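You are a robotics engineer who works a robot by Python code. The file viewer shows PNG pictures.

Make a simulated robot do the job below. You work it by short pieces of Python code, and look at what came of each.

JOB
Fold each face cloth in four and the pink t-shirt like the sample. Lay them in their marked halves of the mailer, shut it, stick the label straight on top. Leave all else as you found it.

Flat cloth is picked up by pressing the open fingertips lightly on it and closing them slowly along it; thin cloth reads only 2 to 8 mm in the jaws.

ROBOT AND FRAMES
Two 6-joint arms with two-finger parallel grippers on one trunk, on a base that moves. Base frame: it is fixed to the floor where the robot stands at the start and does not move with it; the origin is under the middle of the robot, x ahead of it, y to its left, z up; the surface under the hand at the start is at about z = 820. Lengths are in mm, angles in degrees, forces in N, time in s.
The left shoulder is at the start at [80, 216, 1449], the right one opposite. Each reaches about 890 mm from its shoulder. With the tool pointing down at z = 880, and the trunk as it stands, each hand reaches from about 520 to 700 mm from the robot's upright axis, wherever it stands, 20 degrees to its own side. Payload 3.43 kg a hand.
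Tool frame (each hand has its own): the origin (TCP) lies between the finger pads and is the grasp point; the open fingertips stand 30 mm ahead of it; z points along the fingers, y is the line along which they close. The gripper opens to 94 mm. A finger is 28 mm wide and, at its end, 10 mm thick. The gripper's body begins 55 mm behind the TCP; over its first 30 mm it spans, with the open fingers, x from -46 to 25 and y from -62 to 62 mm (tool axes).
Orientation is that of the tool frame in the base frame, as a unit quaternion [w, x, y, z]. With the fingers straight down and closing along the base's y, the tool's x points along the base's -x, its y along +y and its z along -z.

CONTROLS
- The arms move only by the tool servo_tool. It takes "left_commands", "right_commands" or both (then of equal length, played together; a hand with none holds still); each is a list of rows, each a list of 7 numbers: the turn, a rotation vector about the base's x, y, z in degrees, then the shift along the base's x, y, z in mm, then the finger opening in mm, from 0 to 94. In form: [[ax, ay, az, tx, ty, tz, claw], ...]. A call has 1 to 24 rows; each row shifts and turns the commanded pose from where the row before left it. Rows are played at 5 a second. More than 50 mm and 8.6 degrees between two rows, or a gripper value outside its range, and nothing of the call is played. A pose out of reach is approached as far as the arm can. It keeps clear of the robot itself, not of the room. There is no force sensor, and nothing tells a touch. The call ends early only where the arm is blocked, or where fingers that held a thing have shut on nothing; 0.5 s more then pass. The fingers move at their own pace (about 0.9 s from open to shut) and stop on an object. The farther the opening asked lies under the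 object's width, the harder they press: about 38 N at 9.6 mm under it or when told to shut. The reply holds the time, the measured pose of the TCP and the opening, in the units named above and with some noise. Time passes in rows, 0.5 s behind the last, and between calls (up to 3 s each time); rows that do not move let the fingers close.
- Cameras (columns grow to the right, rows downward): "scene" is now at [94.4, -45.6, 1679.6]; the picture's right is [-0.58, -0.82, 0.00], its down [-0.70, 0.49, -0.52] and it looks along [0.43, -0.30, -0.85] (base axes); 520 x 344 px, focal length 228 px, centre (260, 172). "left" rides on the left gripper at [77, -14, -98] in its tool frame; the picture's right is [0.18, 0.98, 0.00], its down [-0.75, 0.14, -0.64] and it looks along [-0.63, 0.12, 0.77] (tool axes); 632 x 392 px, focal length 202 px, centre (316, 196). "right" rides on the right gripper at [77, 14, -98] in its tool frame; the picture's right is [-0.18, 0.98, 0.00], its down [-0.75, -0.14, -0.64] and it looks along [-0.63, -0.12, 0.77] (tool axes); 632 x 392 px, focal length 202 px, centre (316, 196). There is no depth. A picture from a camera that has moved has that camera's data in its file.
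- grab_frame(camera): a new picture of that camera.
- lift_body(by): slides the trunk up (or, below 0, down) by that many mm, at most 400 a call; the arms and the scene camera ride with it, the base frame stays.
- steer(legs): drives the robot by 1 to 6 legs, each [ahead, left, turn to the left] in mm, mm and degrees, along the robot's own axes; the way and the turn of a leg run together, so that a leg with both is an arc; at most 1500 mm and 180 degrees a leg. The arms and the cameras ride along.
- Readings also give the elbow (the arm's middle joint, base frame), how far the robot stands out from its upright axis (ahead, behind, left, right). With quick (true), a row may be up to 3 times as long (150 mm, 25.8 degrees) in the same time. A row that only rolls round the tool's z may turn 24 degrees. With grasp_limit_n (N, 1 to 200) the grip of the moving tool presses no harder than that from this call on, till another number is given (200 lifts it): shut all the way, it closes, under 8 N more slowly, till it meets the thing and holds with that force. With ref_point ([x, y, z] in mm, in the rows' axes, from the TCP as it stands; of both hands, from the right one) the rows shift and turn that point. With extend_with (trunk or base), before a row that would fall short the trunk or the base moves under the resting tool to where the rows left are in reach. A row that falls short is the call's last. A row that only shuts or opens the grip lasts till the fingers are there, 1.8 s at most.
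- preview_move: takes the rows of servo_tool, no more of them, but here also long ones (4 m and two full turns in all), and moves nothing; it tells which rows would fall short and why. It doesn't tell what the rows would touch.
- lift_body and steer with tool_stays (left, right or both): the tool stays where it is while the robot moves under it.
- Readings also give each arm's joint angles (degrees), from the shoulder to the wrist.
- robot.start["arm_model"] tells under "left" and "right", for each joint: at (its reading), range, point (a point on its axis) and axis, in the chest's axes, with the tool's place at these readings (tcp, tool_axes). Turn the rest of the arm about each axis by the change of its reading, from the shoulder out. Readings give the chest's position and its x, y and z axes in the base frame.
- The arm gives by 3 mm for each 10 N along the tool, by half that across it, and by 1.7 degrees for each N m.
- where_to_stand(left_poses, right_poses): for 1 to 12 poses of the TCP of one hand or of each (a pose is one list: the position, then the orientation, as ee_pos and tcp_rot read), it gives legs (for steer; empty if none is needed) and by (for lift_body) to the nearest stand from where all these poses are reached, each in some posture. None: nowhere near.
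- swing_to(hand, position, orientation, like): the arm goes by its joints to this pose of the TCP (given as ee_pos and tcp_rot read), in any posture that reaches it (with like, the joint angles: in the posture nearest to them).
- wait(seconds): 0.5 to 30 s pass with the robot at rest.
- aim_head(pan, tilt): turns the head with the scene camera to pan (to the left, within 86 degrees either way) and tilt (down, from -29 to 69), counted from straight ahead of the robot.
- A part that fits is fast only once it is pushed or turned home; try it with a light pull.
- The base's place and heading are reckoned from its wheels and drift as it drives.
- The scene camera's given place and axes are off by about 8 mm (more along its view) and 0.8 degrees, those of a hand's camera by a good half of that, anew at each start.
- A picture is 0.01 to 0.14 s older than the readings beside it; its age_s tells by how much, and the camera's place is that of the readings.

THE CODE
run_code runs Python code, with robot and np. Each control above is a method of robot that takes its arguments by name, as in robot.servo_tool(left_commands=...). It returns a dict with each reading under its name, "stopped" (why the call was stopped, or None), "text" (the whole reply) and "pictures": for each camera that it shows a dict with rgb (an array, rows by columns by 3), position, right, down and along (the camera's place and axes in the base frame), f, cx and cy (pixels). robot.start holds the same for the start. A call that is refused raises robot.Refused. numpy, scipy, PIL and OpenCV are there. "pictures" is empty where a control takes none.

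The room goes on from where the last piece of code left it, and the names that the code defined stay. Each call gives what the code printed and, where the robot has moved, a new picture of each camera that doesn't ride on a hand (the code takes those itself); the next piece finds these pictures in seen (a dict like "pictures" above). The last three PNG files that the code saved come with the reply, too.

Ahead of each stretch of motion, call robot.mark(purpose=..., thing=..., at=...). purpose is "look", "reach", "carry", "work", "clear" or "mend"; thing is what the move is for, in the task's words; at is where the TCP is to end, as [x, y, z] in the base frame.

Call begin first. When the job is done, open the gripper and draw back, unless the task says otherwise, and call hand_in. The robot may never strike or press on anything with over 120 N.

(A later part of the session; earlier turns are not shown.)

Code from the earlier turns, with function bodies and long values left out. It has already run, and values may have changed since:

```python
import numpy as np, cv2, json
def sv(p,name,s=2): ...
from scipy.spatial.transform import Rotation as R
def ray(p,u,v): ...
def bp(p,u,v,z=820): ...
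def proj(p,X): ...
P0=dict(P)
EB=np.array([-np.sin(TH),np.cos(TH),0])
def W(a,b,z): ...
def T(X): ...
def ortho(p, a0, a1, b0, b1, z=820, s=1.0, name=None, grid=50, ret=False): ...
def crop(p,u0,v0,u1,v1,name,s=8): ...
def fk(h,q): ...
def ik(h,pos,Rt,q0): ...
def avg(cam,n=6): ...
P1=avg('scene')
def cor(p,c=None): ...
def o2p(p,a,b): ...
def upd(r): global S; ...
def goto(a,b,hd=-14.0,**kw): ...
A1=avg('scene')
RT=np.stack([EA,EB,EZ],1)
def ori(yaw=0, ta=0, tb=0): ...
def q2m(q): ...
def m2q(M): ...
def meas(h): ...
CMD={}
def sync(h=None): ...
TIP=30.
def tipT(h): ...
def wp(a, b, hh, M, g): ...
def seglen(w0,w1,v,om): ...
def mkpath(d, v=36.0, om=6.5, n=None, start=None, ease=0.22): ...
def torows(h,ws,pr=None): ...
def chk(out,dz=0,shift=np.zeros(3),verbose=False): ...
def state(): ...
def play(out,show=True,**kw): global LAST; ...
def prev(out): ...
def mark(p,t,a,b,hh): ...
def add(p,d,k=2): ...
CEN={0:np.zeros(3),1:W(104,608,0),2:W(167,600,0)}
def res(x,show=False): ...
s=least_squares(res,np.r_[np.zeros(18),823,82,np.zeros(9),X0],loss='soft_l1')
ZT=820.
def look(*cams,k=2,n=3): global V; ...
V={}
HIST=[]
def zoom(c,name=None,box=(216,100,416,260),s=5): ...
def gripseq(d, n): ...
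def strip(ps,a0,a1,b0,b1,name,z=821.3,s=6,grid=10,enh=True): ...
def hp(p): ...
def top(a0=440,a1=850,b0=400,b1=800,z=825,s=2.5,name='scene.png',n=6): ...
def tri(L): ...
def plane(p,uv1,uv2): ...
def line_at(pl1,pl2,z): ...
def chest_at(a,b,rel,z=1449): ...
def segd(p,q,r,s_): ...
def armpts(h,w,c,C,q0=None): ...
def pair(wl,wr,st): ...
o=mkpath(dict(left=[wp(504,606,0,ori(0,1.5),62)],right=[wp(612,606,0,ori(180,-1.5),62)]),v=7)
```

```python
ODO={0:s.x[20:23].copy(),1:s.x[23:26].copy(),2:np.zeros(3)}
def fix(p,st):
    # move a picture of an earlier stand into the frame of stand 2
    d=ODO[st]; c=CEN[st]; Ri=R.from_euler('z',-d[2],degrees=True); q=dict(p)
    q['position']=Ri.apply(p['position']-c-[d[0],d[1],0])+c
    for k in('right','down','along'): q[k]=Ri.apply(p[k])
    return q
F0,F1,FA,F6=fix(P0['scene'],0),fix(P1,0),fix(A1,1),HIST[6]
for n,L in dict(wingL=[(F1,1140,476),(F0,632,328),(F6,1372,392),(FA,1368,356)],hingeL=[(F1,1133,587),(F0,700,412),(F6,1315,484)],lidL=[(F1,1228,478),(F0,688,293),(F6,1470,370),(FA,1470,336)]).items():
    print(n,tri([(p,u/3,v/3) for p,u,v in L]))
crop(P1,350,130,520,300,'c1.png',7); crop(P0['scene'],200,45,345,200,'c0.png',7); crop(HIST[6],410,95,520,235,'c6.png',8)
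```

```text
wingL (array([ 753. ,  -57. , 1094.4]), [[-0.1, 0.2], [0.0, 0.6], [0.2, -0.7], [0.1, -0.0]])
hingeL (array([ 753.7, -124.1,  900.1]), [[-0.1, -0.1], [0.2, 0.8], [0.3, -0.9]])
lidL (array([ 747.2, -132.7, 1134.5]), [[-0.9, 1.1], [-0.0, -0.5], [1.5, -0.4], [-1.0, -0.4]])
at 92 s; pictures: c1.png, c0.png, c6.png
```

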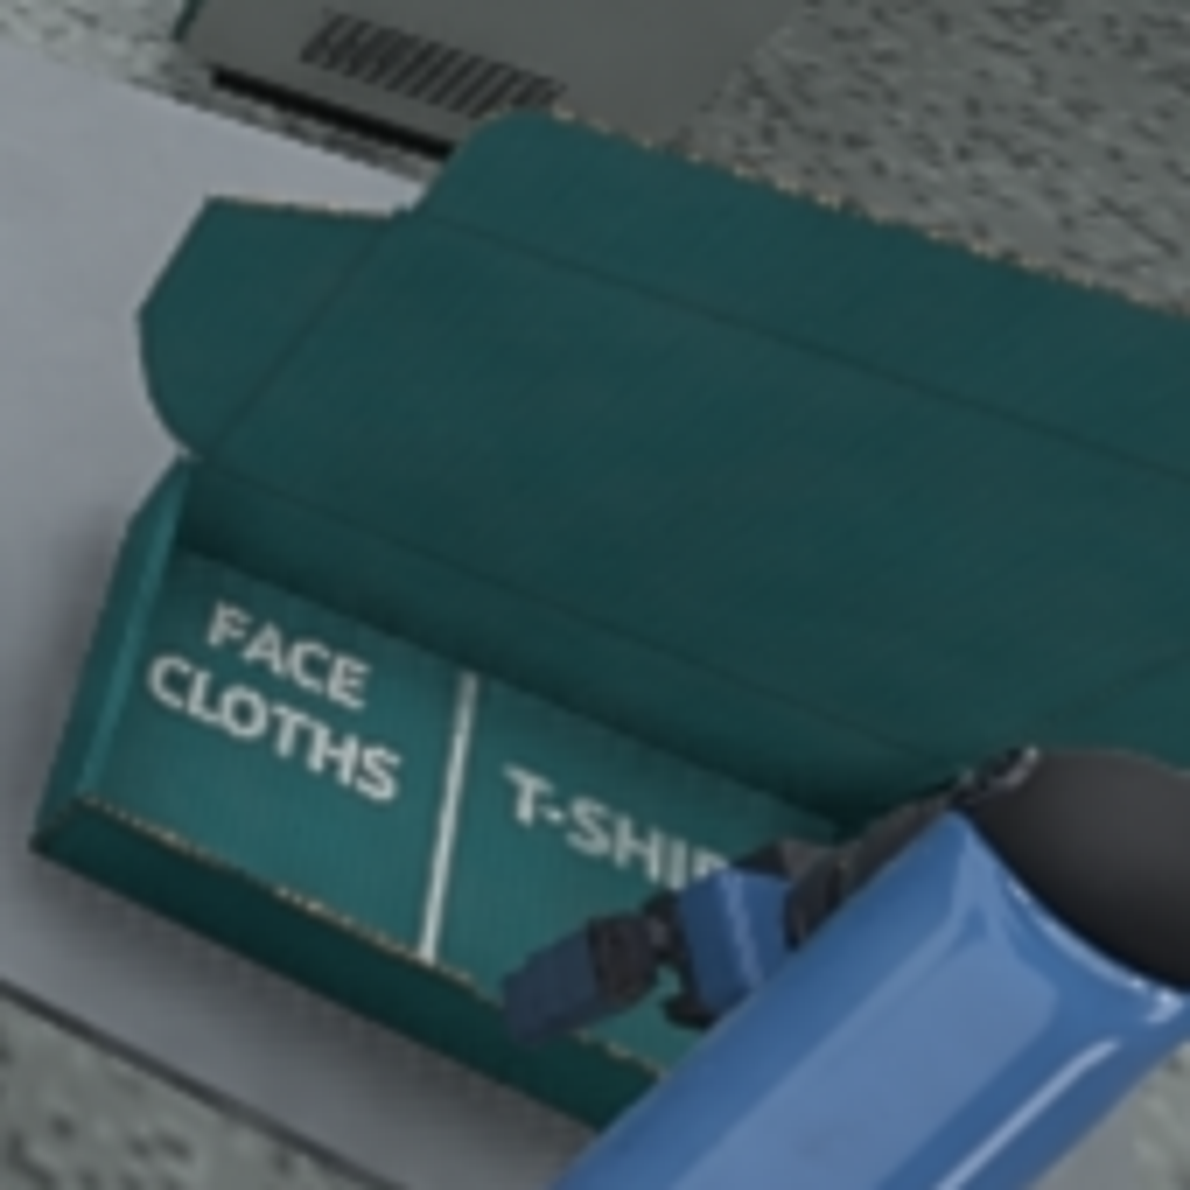

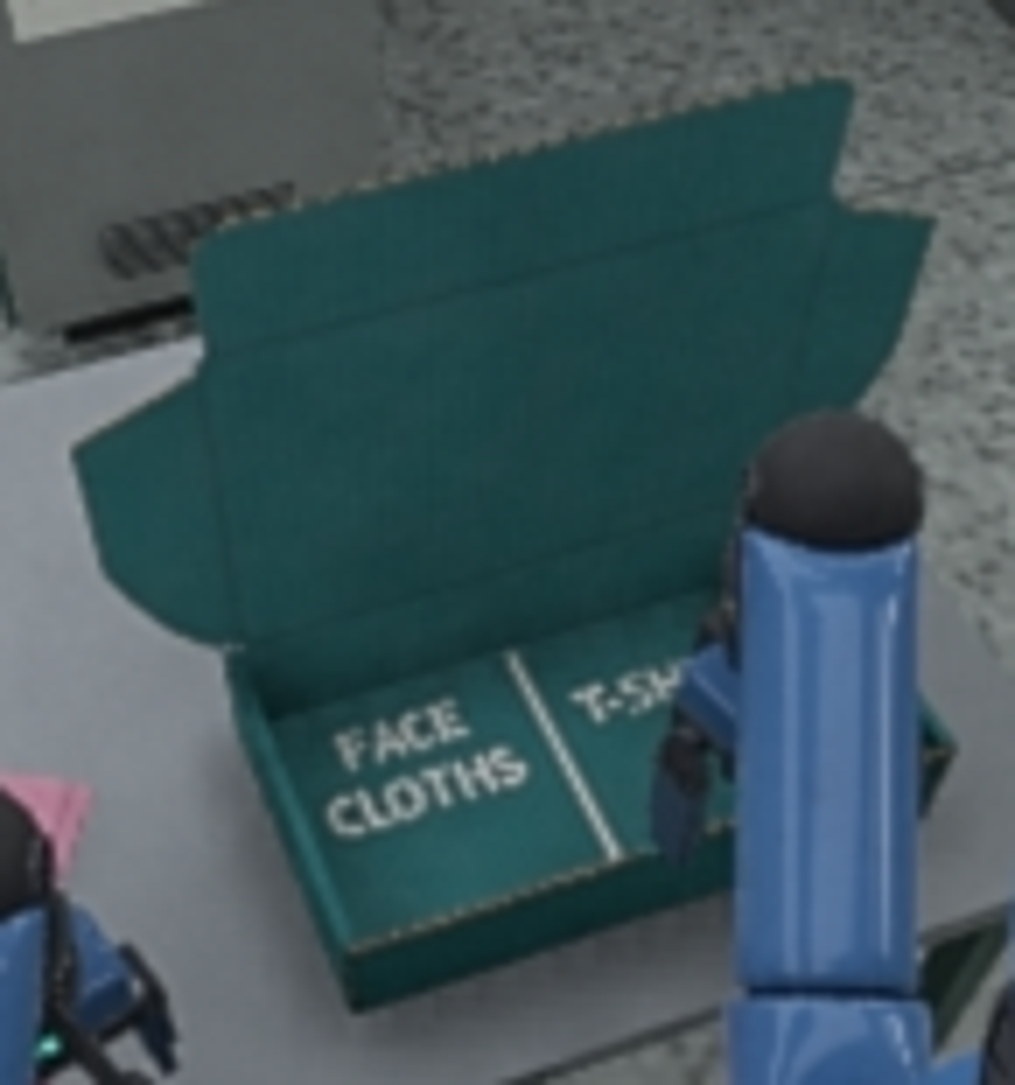

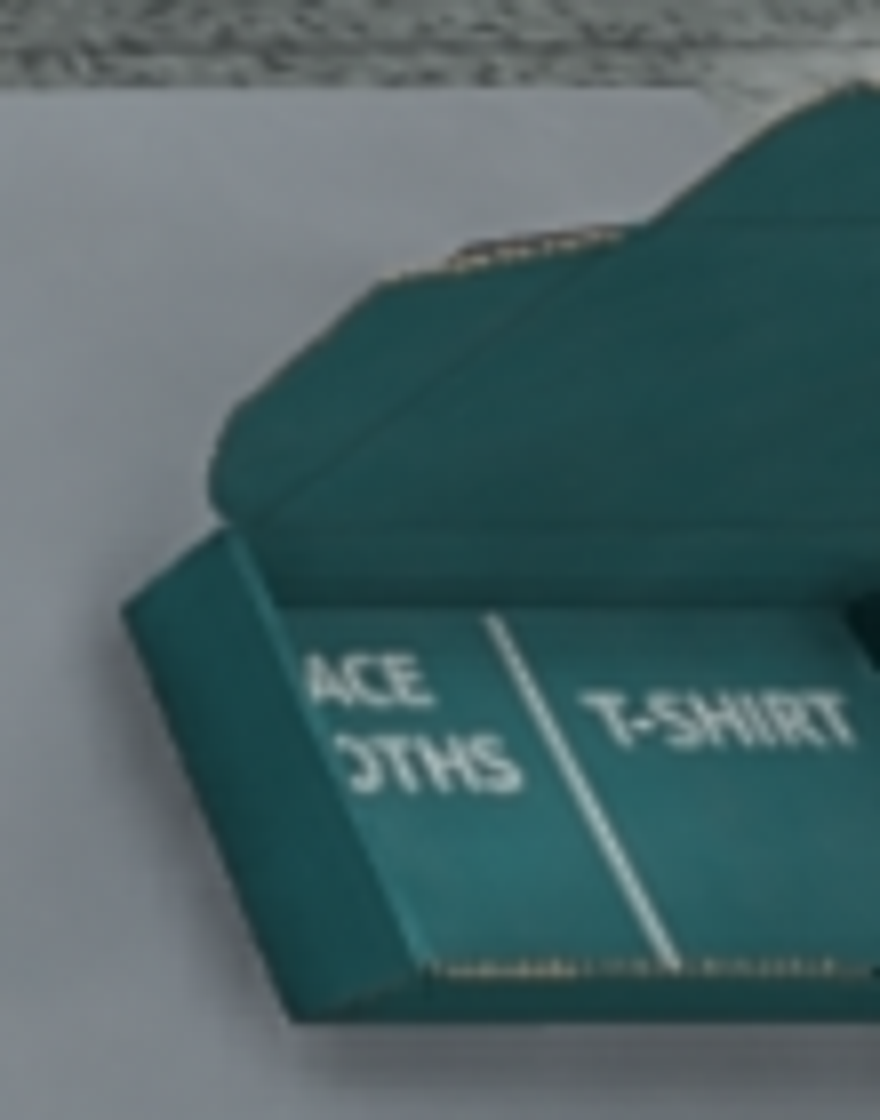

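```python
def tipof(w): return w[0]+TIP*w[1][:,2]
def pairinit():
    global PO
    c=(tipof(CMD['left'])+tipof(CMD['right']))/2
    PO=dict(c=c,off={h:tipof(CMD[h])-c for h in CMD},M={h:CMD[h][1] for h in CMD})
def pairpath(wps,v=30,om=6,start=None):
    # wps: (a,b,h,rotation in table axes relative to the pose at pairinit)
    c=(tipof(CMD['left'])+tipof(CMD['right']))/2; R0=CMD['left'][1]@PO['M']['left'].T
    st={'x':(c-TIP*R0[:,2],R0,0)}
    ws=[]
    for a,b,h,Rr in wps:
        Mw=RT@Rr@RT.T; ws.append((W(a,b,ZT+h)-TIP*Mw[:,2],Mw,0))
    n=None
    while True:
        o=mkpath({'x':ws},v=v,om=om,start=st,n=n)['x']; out={}; ok=True
        for h in ('left','right'):
            out[h]=[]; pr=CMD[h]
            for w in o:
                M=w[1]@PO['M'][h]; t=tipof(w)+w[1]@PO['off'][h]; x=(t-TIP*M[:,2],M,CMD[h][2]); out[h].append(x)
                ok&=seglen(pr,x,49.5,8.5)<=1; pr=x
        if ok: return out
        n=len(o)+1
def rot(yaw=0,ta=0,hd=0):
    # turn about up, then lean so that the fingers point along heading hd (table axes)
    ax=np.array([np.sin(np.radians(hd)),-np.cos(np.radians(hd)),0])
    return R.from_rotvec(np.radians(ta)*ax).as_matrix()@R.from_euler('z',yaw,degrees=True).as_matrix()
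pairinit()
cx,cy=197.6+440*np.cos(np.radians(29.8)),368.2+440*np.sin(np.radians(29.8))
mark('carry','cream face cloth',cx,cy,235)
o=pairpath([(560,607,135,rot(0,3,30)),(568,600,190,rot(-28,12,30)),(cx,cy,235,rot(-60.2,20,30))],v=26,om=6)
prev(o)
if chk(o): play(o)
look('left','right')
```

```text
every row is in reach
left rows 16 err 0.0 [] min [ -29.   -5.   96.   -8. -103.  -65.] max [-28.  -1. 123.  -0. -92.  -2.] step [0. 1. 5. 1. 4. 6.]
right rows 16 err 0.0 [] min [ -29.   -1.   71.   -8. -104. -122.] max [-28.  17. 122.   1. -89. -64.] step [0. 2. 6. 1. 4. 5.]
left tip [552.3 633.7 235.2] gap 3.8 meas-cmd [-0.4  0.5 -0.1] [-0.  -0.   0.1] q [ -28.   -1.  123.   -8. -103.  -65.]
right tip [606.  540.5 234.3] gap 3.8 meas-cmd [-0.3 -0.  -0.4] [ 0.1 -0.2 -0.2] q [ -29.   -1.  122.   -8. -103.  -64.]
t 95.5 chest z 1503.8
at 96 s; pictures: scene, left.png, right.png
```

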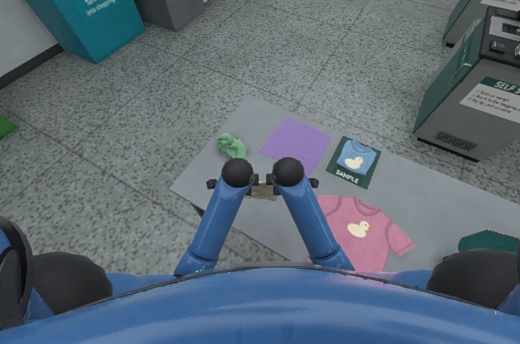

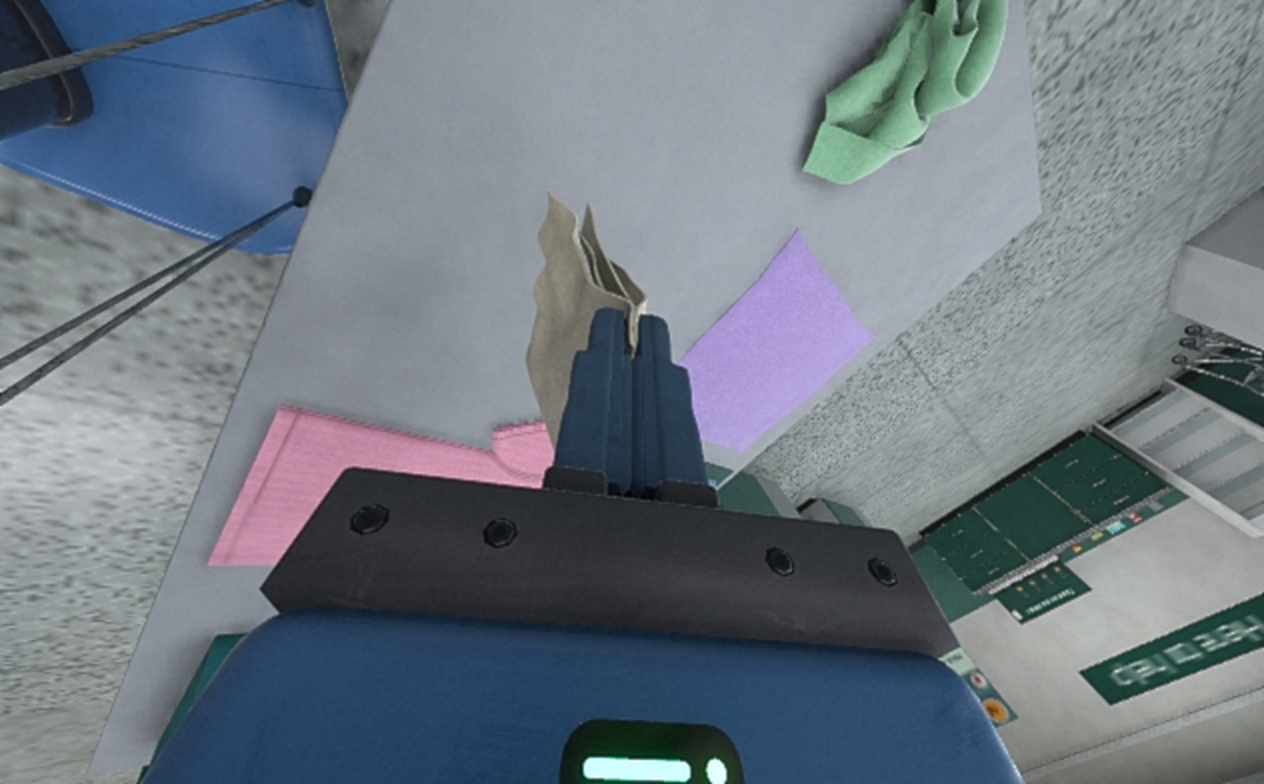

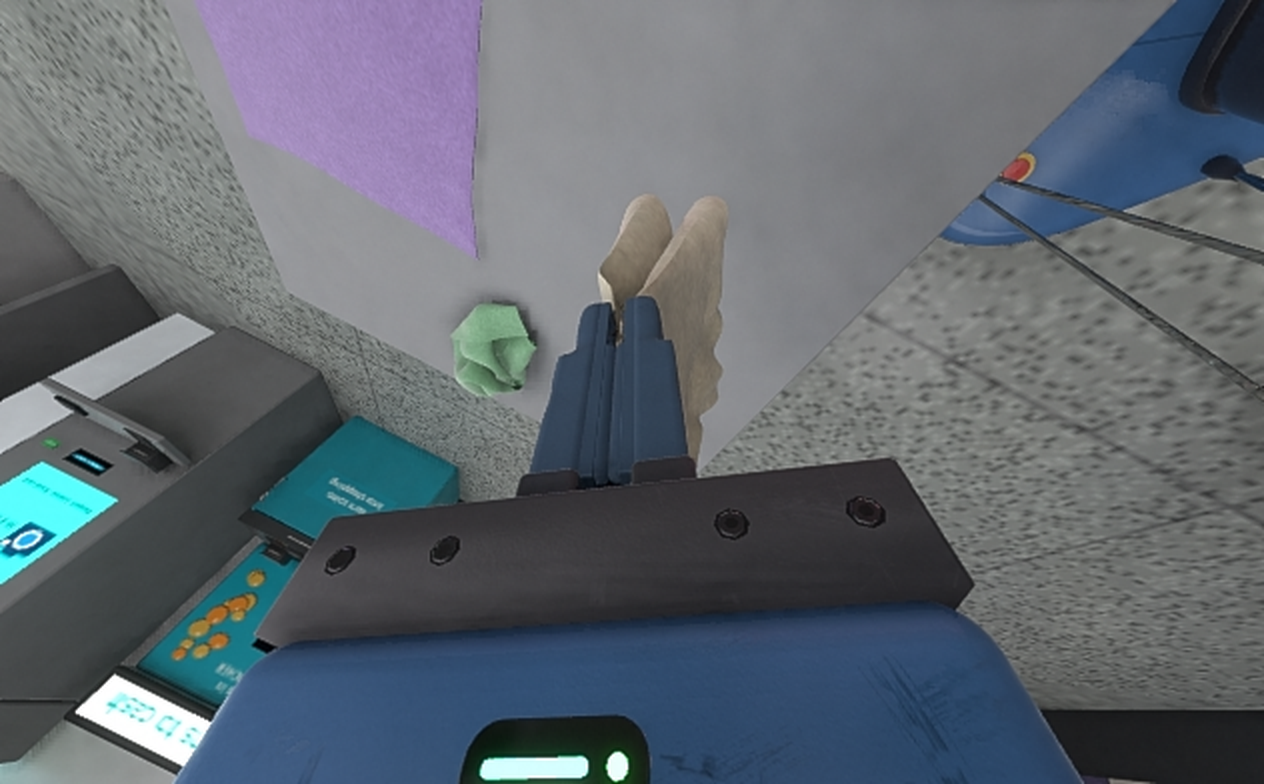

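```python
mark('carry','cream face cloth to the mailer',630,-228,235)
r=goto(190,-226,-14.2); sync(); state()
look('left','right'); top(400,850,-650,50,z=823,s=2)
```

```text
robot [ 191.  -234.2    0. ] -13.8
left tip [ 632.7 -177.8  235.8] gap 3.8 meas-cmd [0. 0. 0.] [0. 0. 0.] q [ -29.   -1.  123.   -8. -103.  -65.]
right tip [ 633.1 -285.5  234.8] gap 3.8 meas-cmd [0. 0. 0.] [0. 0. 0.] q [ -29.   -1.  122.   -8. -103.  -64.]
t 100.3 chest z 1503.8
at 101 s; pictures: scene, left.png, right.png, scene.png
```

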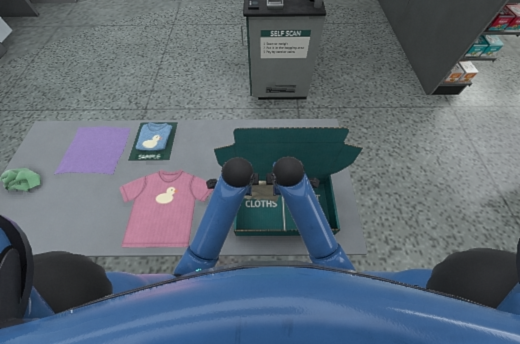

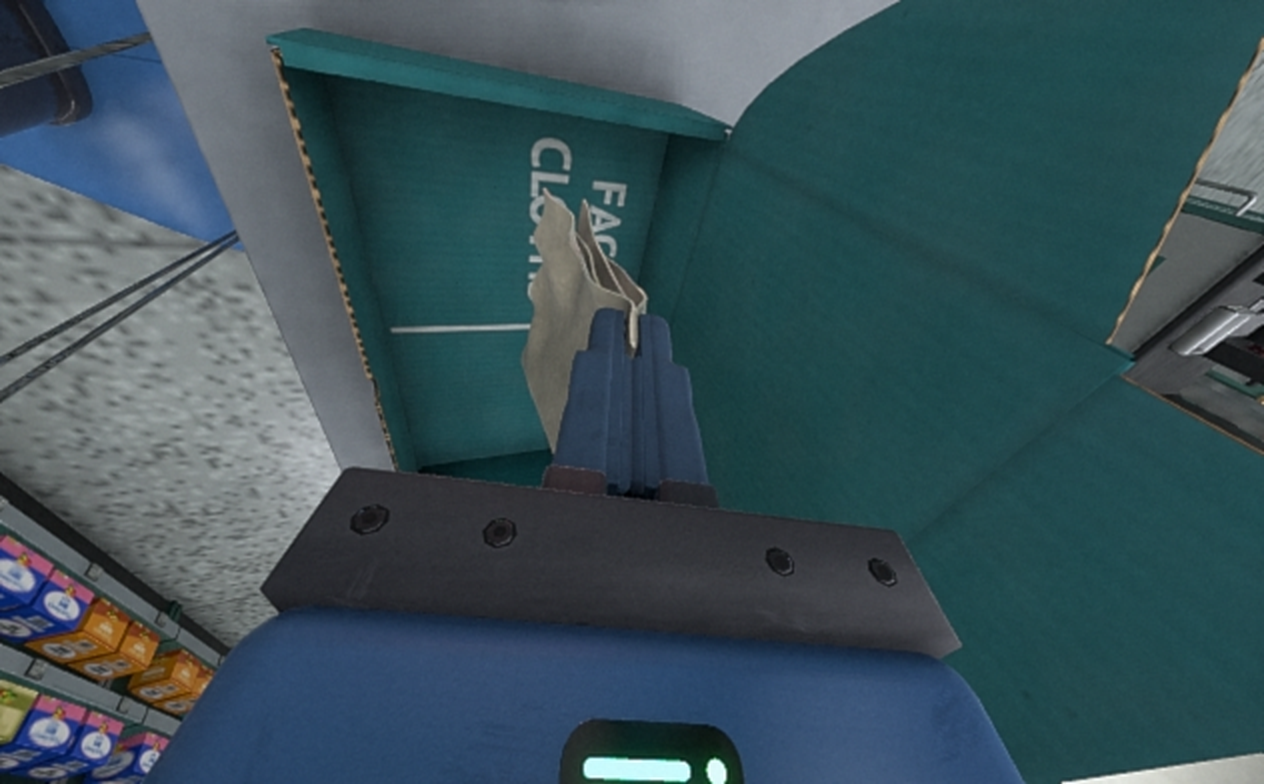

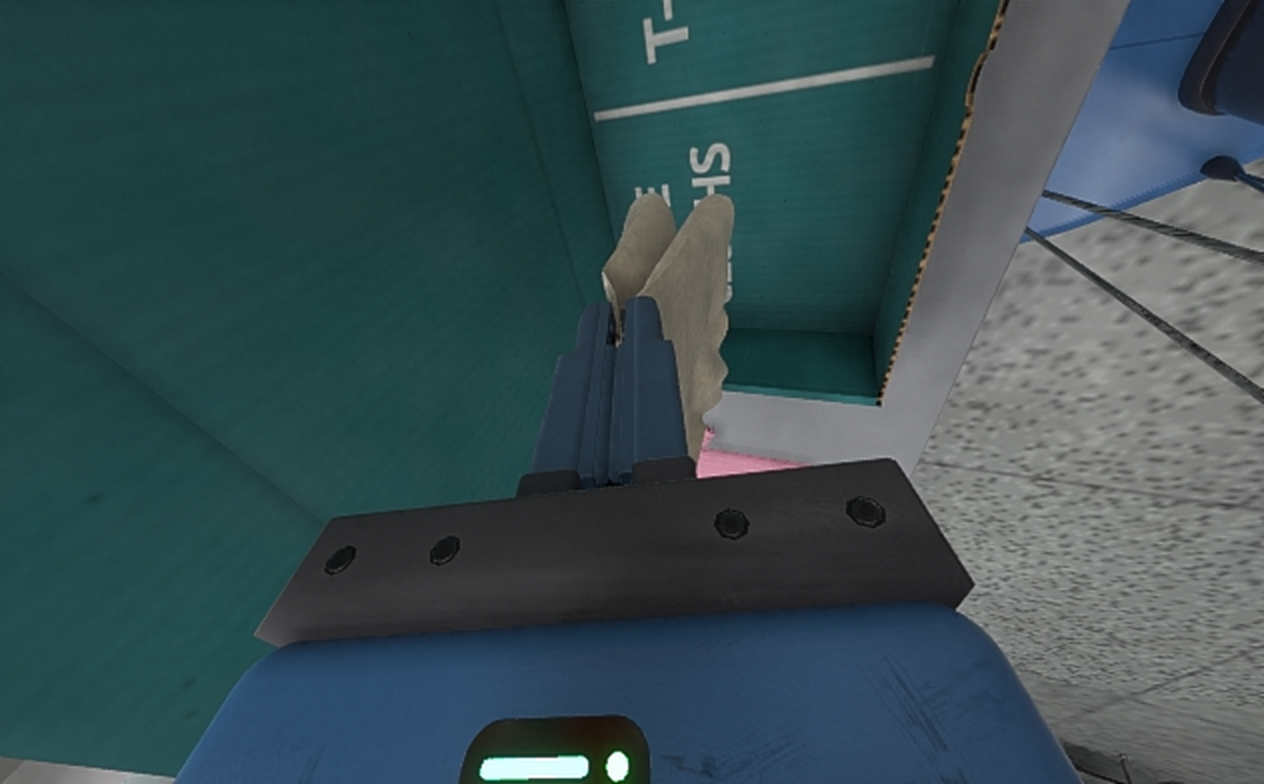

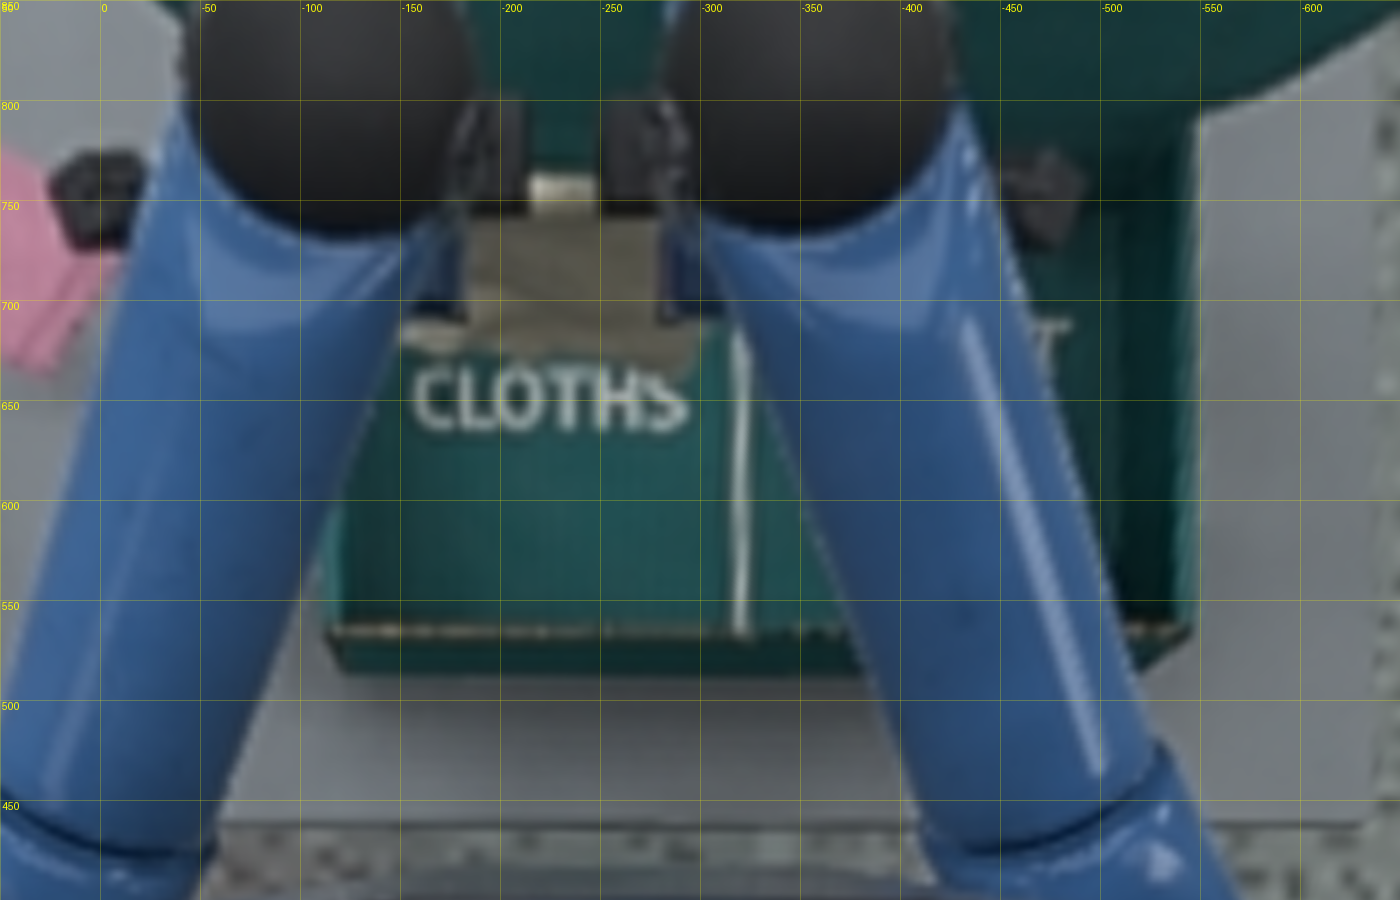

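```python
L_,R_,S_=V['left'],V['right'],V['scene']
def t2(l,r): return tri([(L_,l[0]/2,l[1]/2),(R_,r[0]/2,r[1]/2)])
def on(p,u,v,z,k=2): return T(bp(cor(p),u/k,v/k,z)).round(1)
print('line near',t2((391,329),(934,62)))
print('FL top outer',t2((268,38),(881,406)))
print('line far',on(R_,595,117,823),'floor FL',on(R_,873,336,823),'floor BL',on(L_,668,137,823),'hinge',on(L_,729,132,902),'front top',on(R_,1002,0,902),on(L_,396,468,902))
print('left wall top inner',on(L_,284,66,902),on(L_,722,141,902))
# lower corners of the cloth, on planes through its side edges
def onb(p,u,v,b,k=2):
    q=cor(p); d=ray(q,u/k,v/k); t=(b-q['position']@EB)/(d@EB); return (T(q['position']+t*d)-[0,0,ZT]).round(1)
print(onb(L_,545,188,-160),onb(L_,585,199,-160),onb(R_,650,194,-298),onb(R_,720,194,-298))
```

```text
line near (array([ 519.1, -319.3,  824. ]), [[-0.0, 0.0], [-0.0, 0.0]])
FL top outer (array([ 512.7, -121.2,  906.2]), [[-0.2, -0.0], [-0.1, -0.0]])
line far [ 739.4 -320.1  823. ] floor FL [ 514.6 -127.   823. ] floor BL [ 743.8 -144.6  823. ] hinge [ 748.  -125.1  902. ] front top [ 513.6 -346.   902. ] [ 511.8 -413.6  902. ]
left wall top inner [ 514.7 -130.6  902. ] [ 744.8 -130.6  902. ]
[ 624.4 -160.   117.9] [ 643.  -160.   130.2] [ 656.7 -298.   128.5] [ 617.8 -298.   137.5]
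at 101 s; pictures: none, as the robot has not moved
```

```python
pairinit()
mark('carry','cream face cloth into the FACE CLOTHS half',572,-229,15)
y0=-0.2
o=pairpath([(690,-229,165,rot(y0,2)),(702,-229,126,rot(y0,2)),(668,-229,107,rot(y0,0)),(630,-229,79,rot(y0,-4)),(595,-229,45,rot(y0,-10)),(572,-229,16,rot(y0,-14))],v=[28,18,14,14,14,12],om=6)
prev(o)
if chk(o): play(o)
look('left','right'); top(480,800,-400,-50,z=828,s=3.5)
```

```text
every row is in reach
left rows 22 err 0.0 [] min [ -29.   -6.   90.   -8. -100.  -67.] max [-24.   3. 120.  -2. -78. -61.] step [1. 2. 5. 1. 5. 1.]
right rows 22 err 0.0 [] min [ -30.   -5.   89.   -8. -101.  -65.] max [-25.   4. 120.  -2. -78. -59.] step [1. 2. 5. 1. 5. 1.]
left tip [ 573.  -173.9   16.9] gap 3.8 meas-cmd [1.  1.5 0.4] [-0.4  0.2  0.2] q [-29.  -6.  90.  -2. -78. -61.]
right tip [ 573.1 -280.5   16.3] gap 3.8 meas-cmd [1.  2.1 0.8] [ 0.3 -0.3  0.1] q [-30.  -5.  89.  -2. -78. -60.]
t 106.5 chest z 1504.0
at 106 s; pictures: scene, left.png, right.png, scene.png
```

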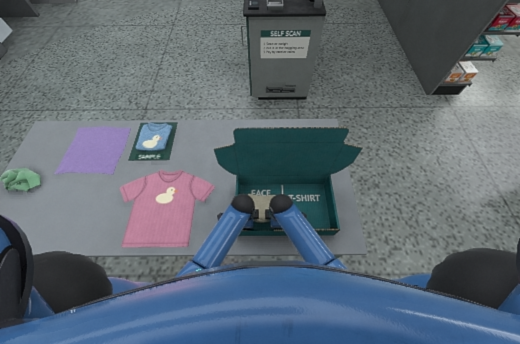

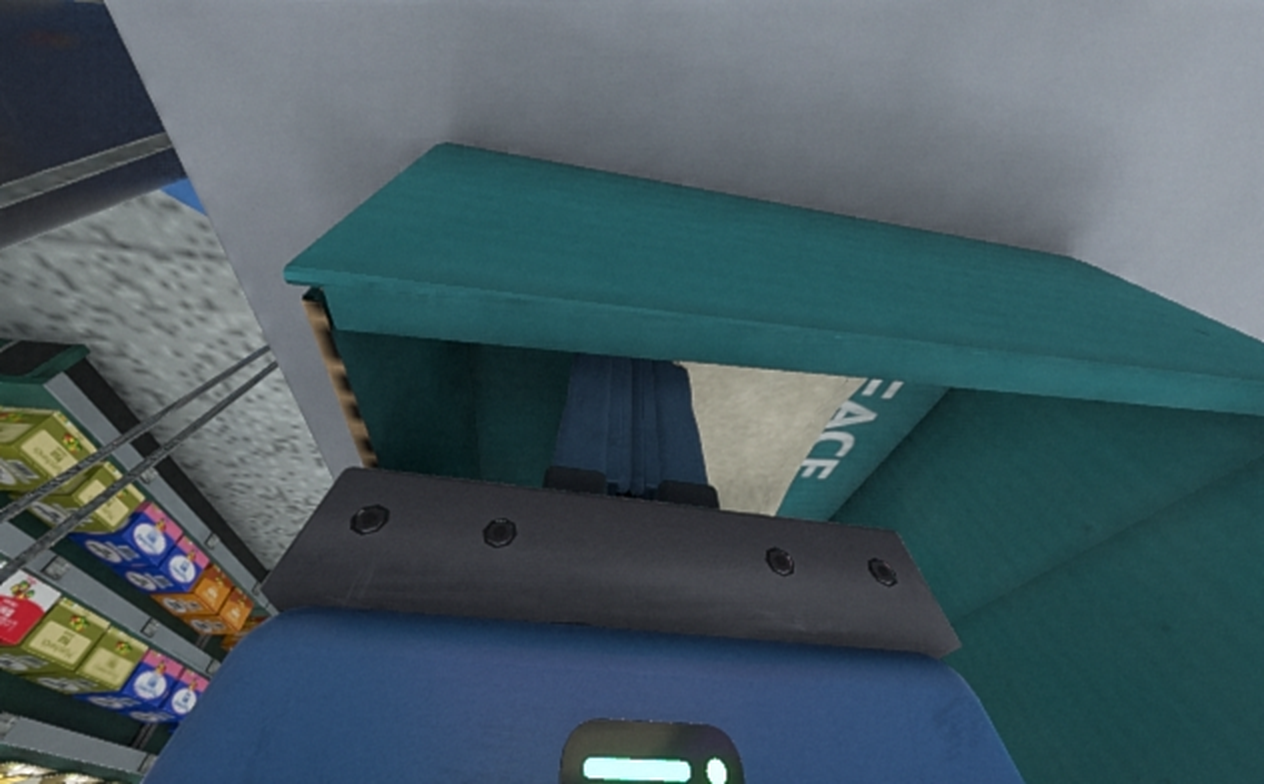

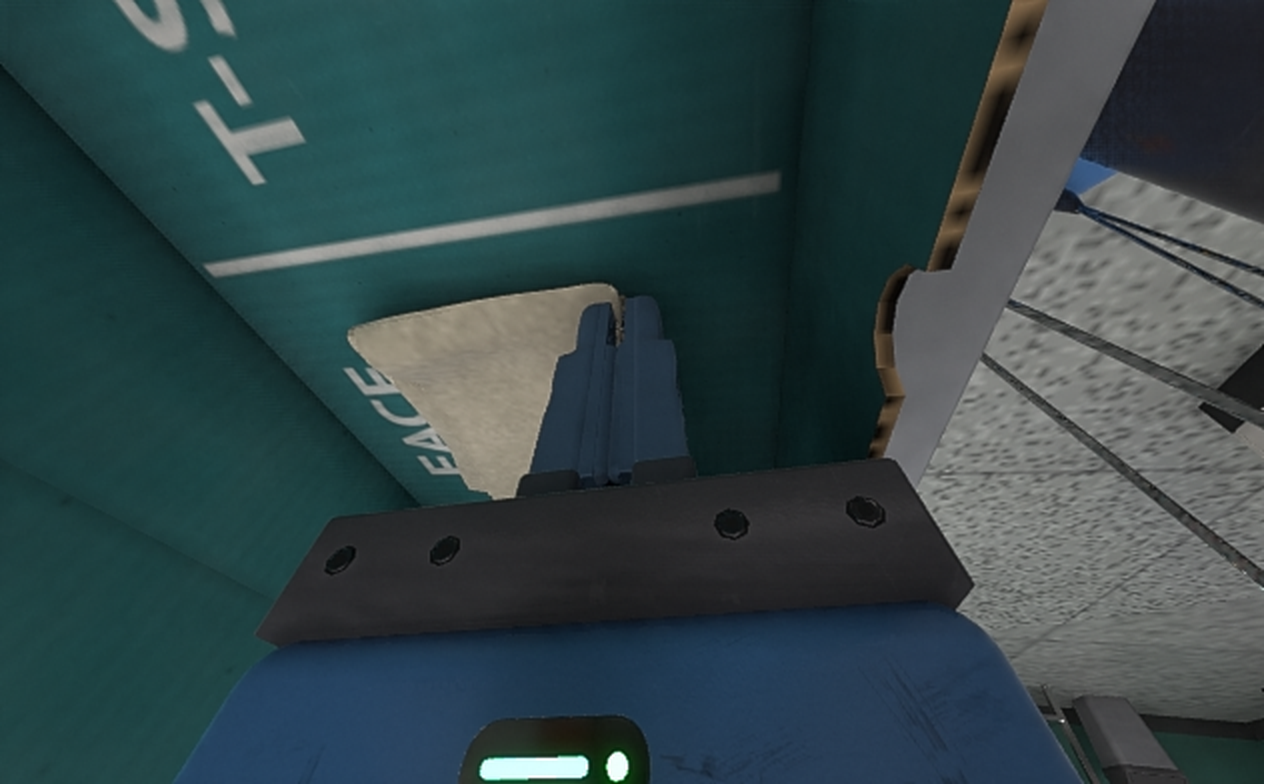

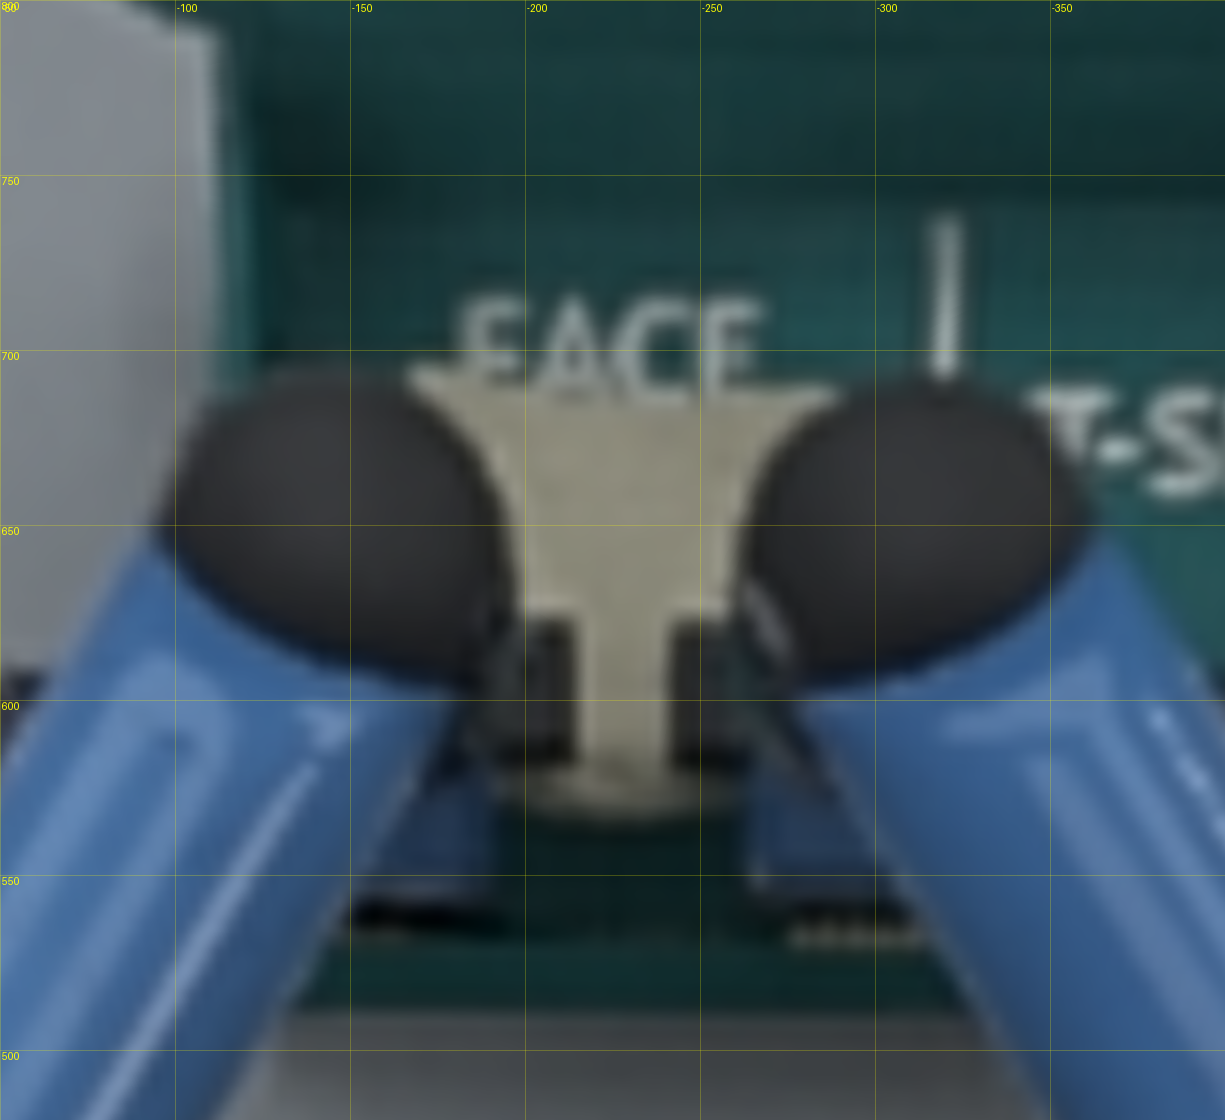

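```python
mark('clear','cream face cloth',620,-110,130)
def release(dirs,g=26,up=(1,2,4,9,16)):
    out={}
    for h,d in dirs.items():
        p,M,_=CMD[h]; out[h]=[(p+RT@(np.array([d[0],d[1],0])*k+[0,0,u]),M,gg) for k,u,gg in zip((1.2,2.4,3.6,5,7),up,(g*.4,g*.7,g,g,g+3))]
    return out
def cat(o1,d,**kw):
    o2=mkpath(d,start={h:o1[h][-1] for h in o1},**kw); return {h:o1[h]+o2[h] for h in o1}
o=release(dict(left=(-1,0),right=(-1,0)))
o=cat(o,dict(left=[wp(566,-174,62,ori(-90,6),34),wp(580,-168,112,ori(-90,7),42),wp(610,-112,132,ori(-90,8),46)],right=[wp(566,-282,62,ori(90,6),34),wp(580,-290,112,ori(90,7),42),wp(610,-356,132,ori(90,8),46)]),v=28)
if chk(o): play(o)
look('left','right'); top(480,800,-400,-50,z=828,s=3.5)
```

```text
left rows 12 err 0.0 [] min [-30.  -7.  90.  -3. -97. -73.] max [-17.  -5. 110.  -2. -78. -60.] step [5. 1. 5. 1. 5. 4.]
right rows 12 err 0.0 [] min [-32.  -6.  89.  -3. -97. -74.] max [-17.  -5. 110.  -2. -78. -59.] step [5. 1. 5. 1. 5. 5.]
left tip [ 610.5 -109.8  132.1] gap 45.6 meas-cmd [0.5 2.2 0.1] [-0.   0.2 -0. ] q [-17.  -5. 110.  -2. -97. -74.]
right tip [ 610.1 -354.   131.8] gap 45.6 meas-cmd [ 0.   2.  -0.2] [ 0.1 -0.1 -0. ] q [-17.  -6. 110.  -2. -97. -74.]
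t 109.5 chest z 1503.8
at 110 s; pictures: scene, left.png, right.png, scene.png
```

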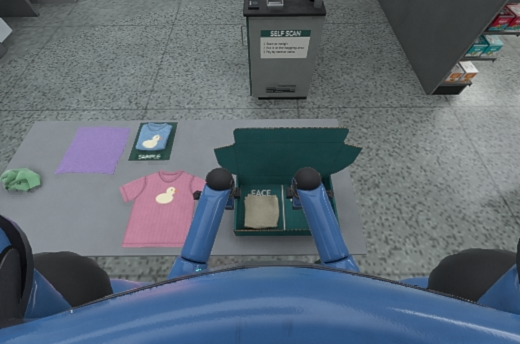

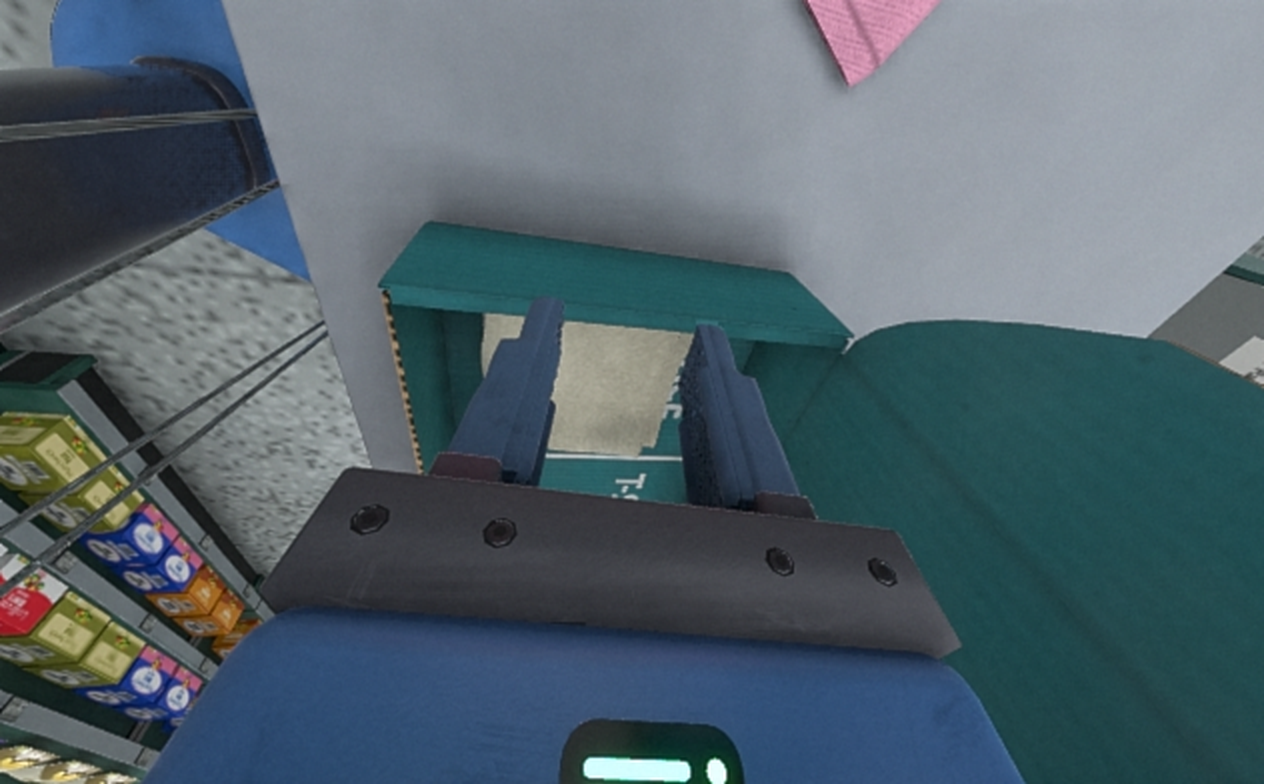

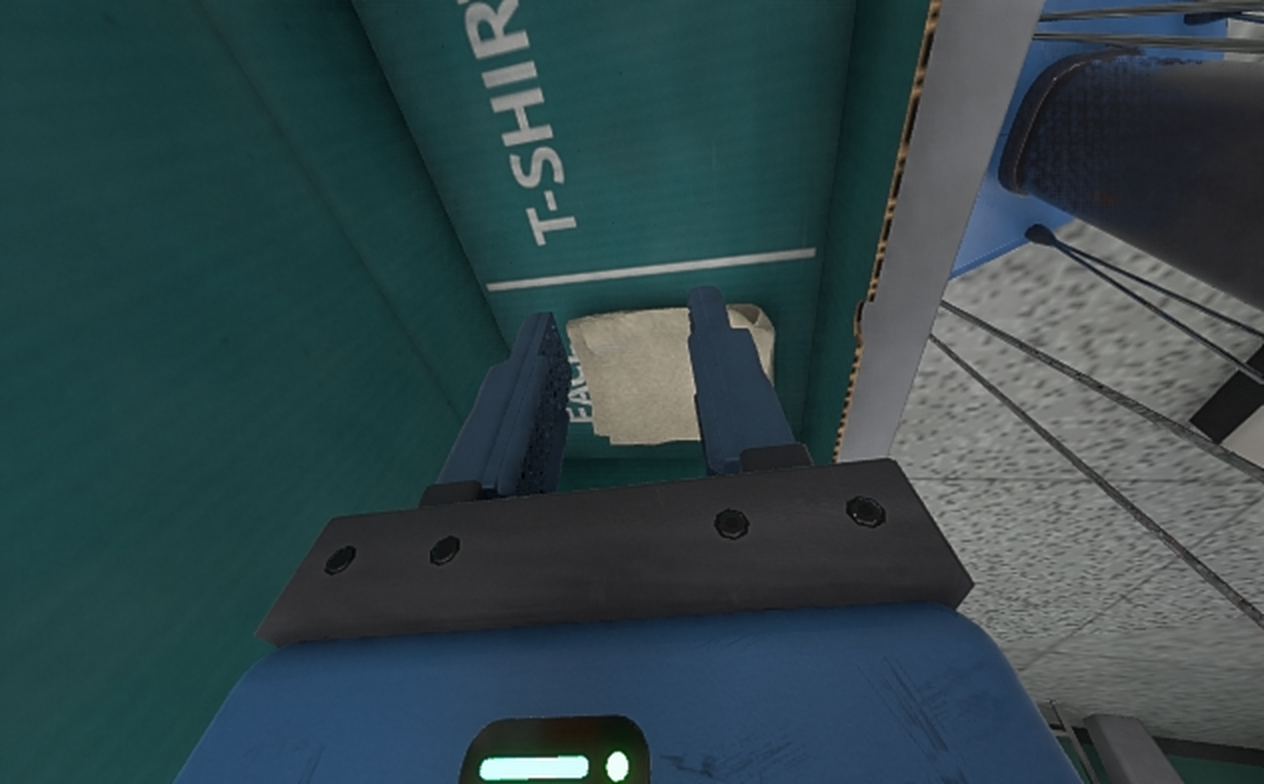

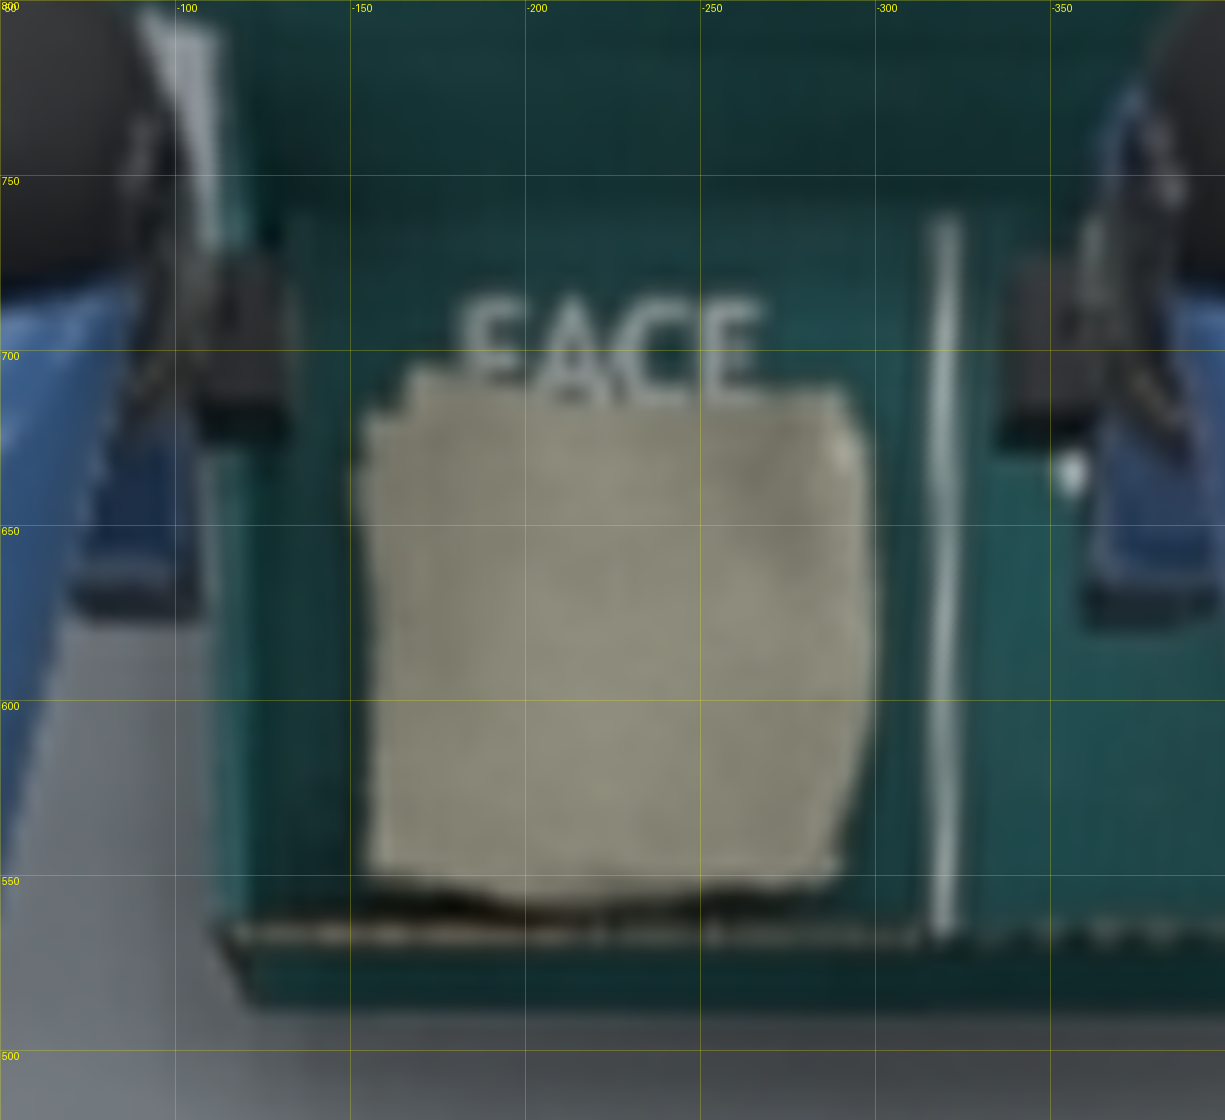

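```python
print('column foot',on(V['right'],1003,180,290),on(V['right'],1030,90,290),on(V['left'],274,180,290),on(V['left'],245,105,290))
mark('reach','purple face cloth',660,612,130)
r=goto(235,612,-14.2); sync(); state()
look('left','right'); top(440,1150,400,1020,z=821,s=1.7)
```

```text
column foot [ 130.4 -170.5  290. ] [ 138.5 -289.   290. ] [ 143.3 -283.4  290. ] [ 137.9 -183.8  290. ]
robot [239.6 622.7   0. ] -14.4
left tip [655.5 742.3 132.1] gap 45.6 meas-cmd [0. 0. 0.] [0. 0. 0.] q [-17.  -5. 110.  -2. -97. -74.]
right tip [654.5 498.  131.9] gap 45.6 meas-cmd [0. 0. 0.] [0. 0. 0.] q [-17.  -5. 110.  -2. -97. -74.]
t 114.8 chest z 1503.8
at 115 s; pictures: scene, left.png, right.png, scene.png
```

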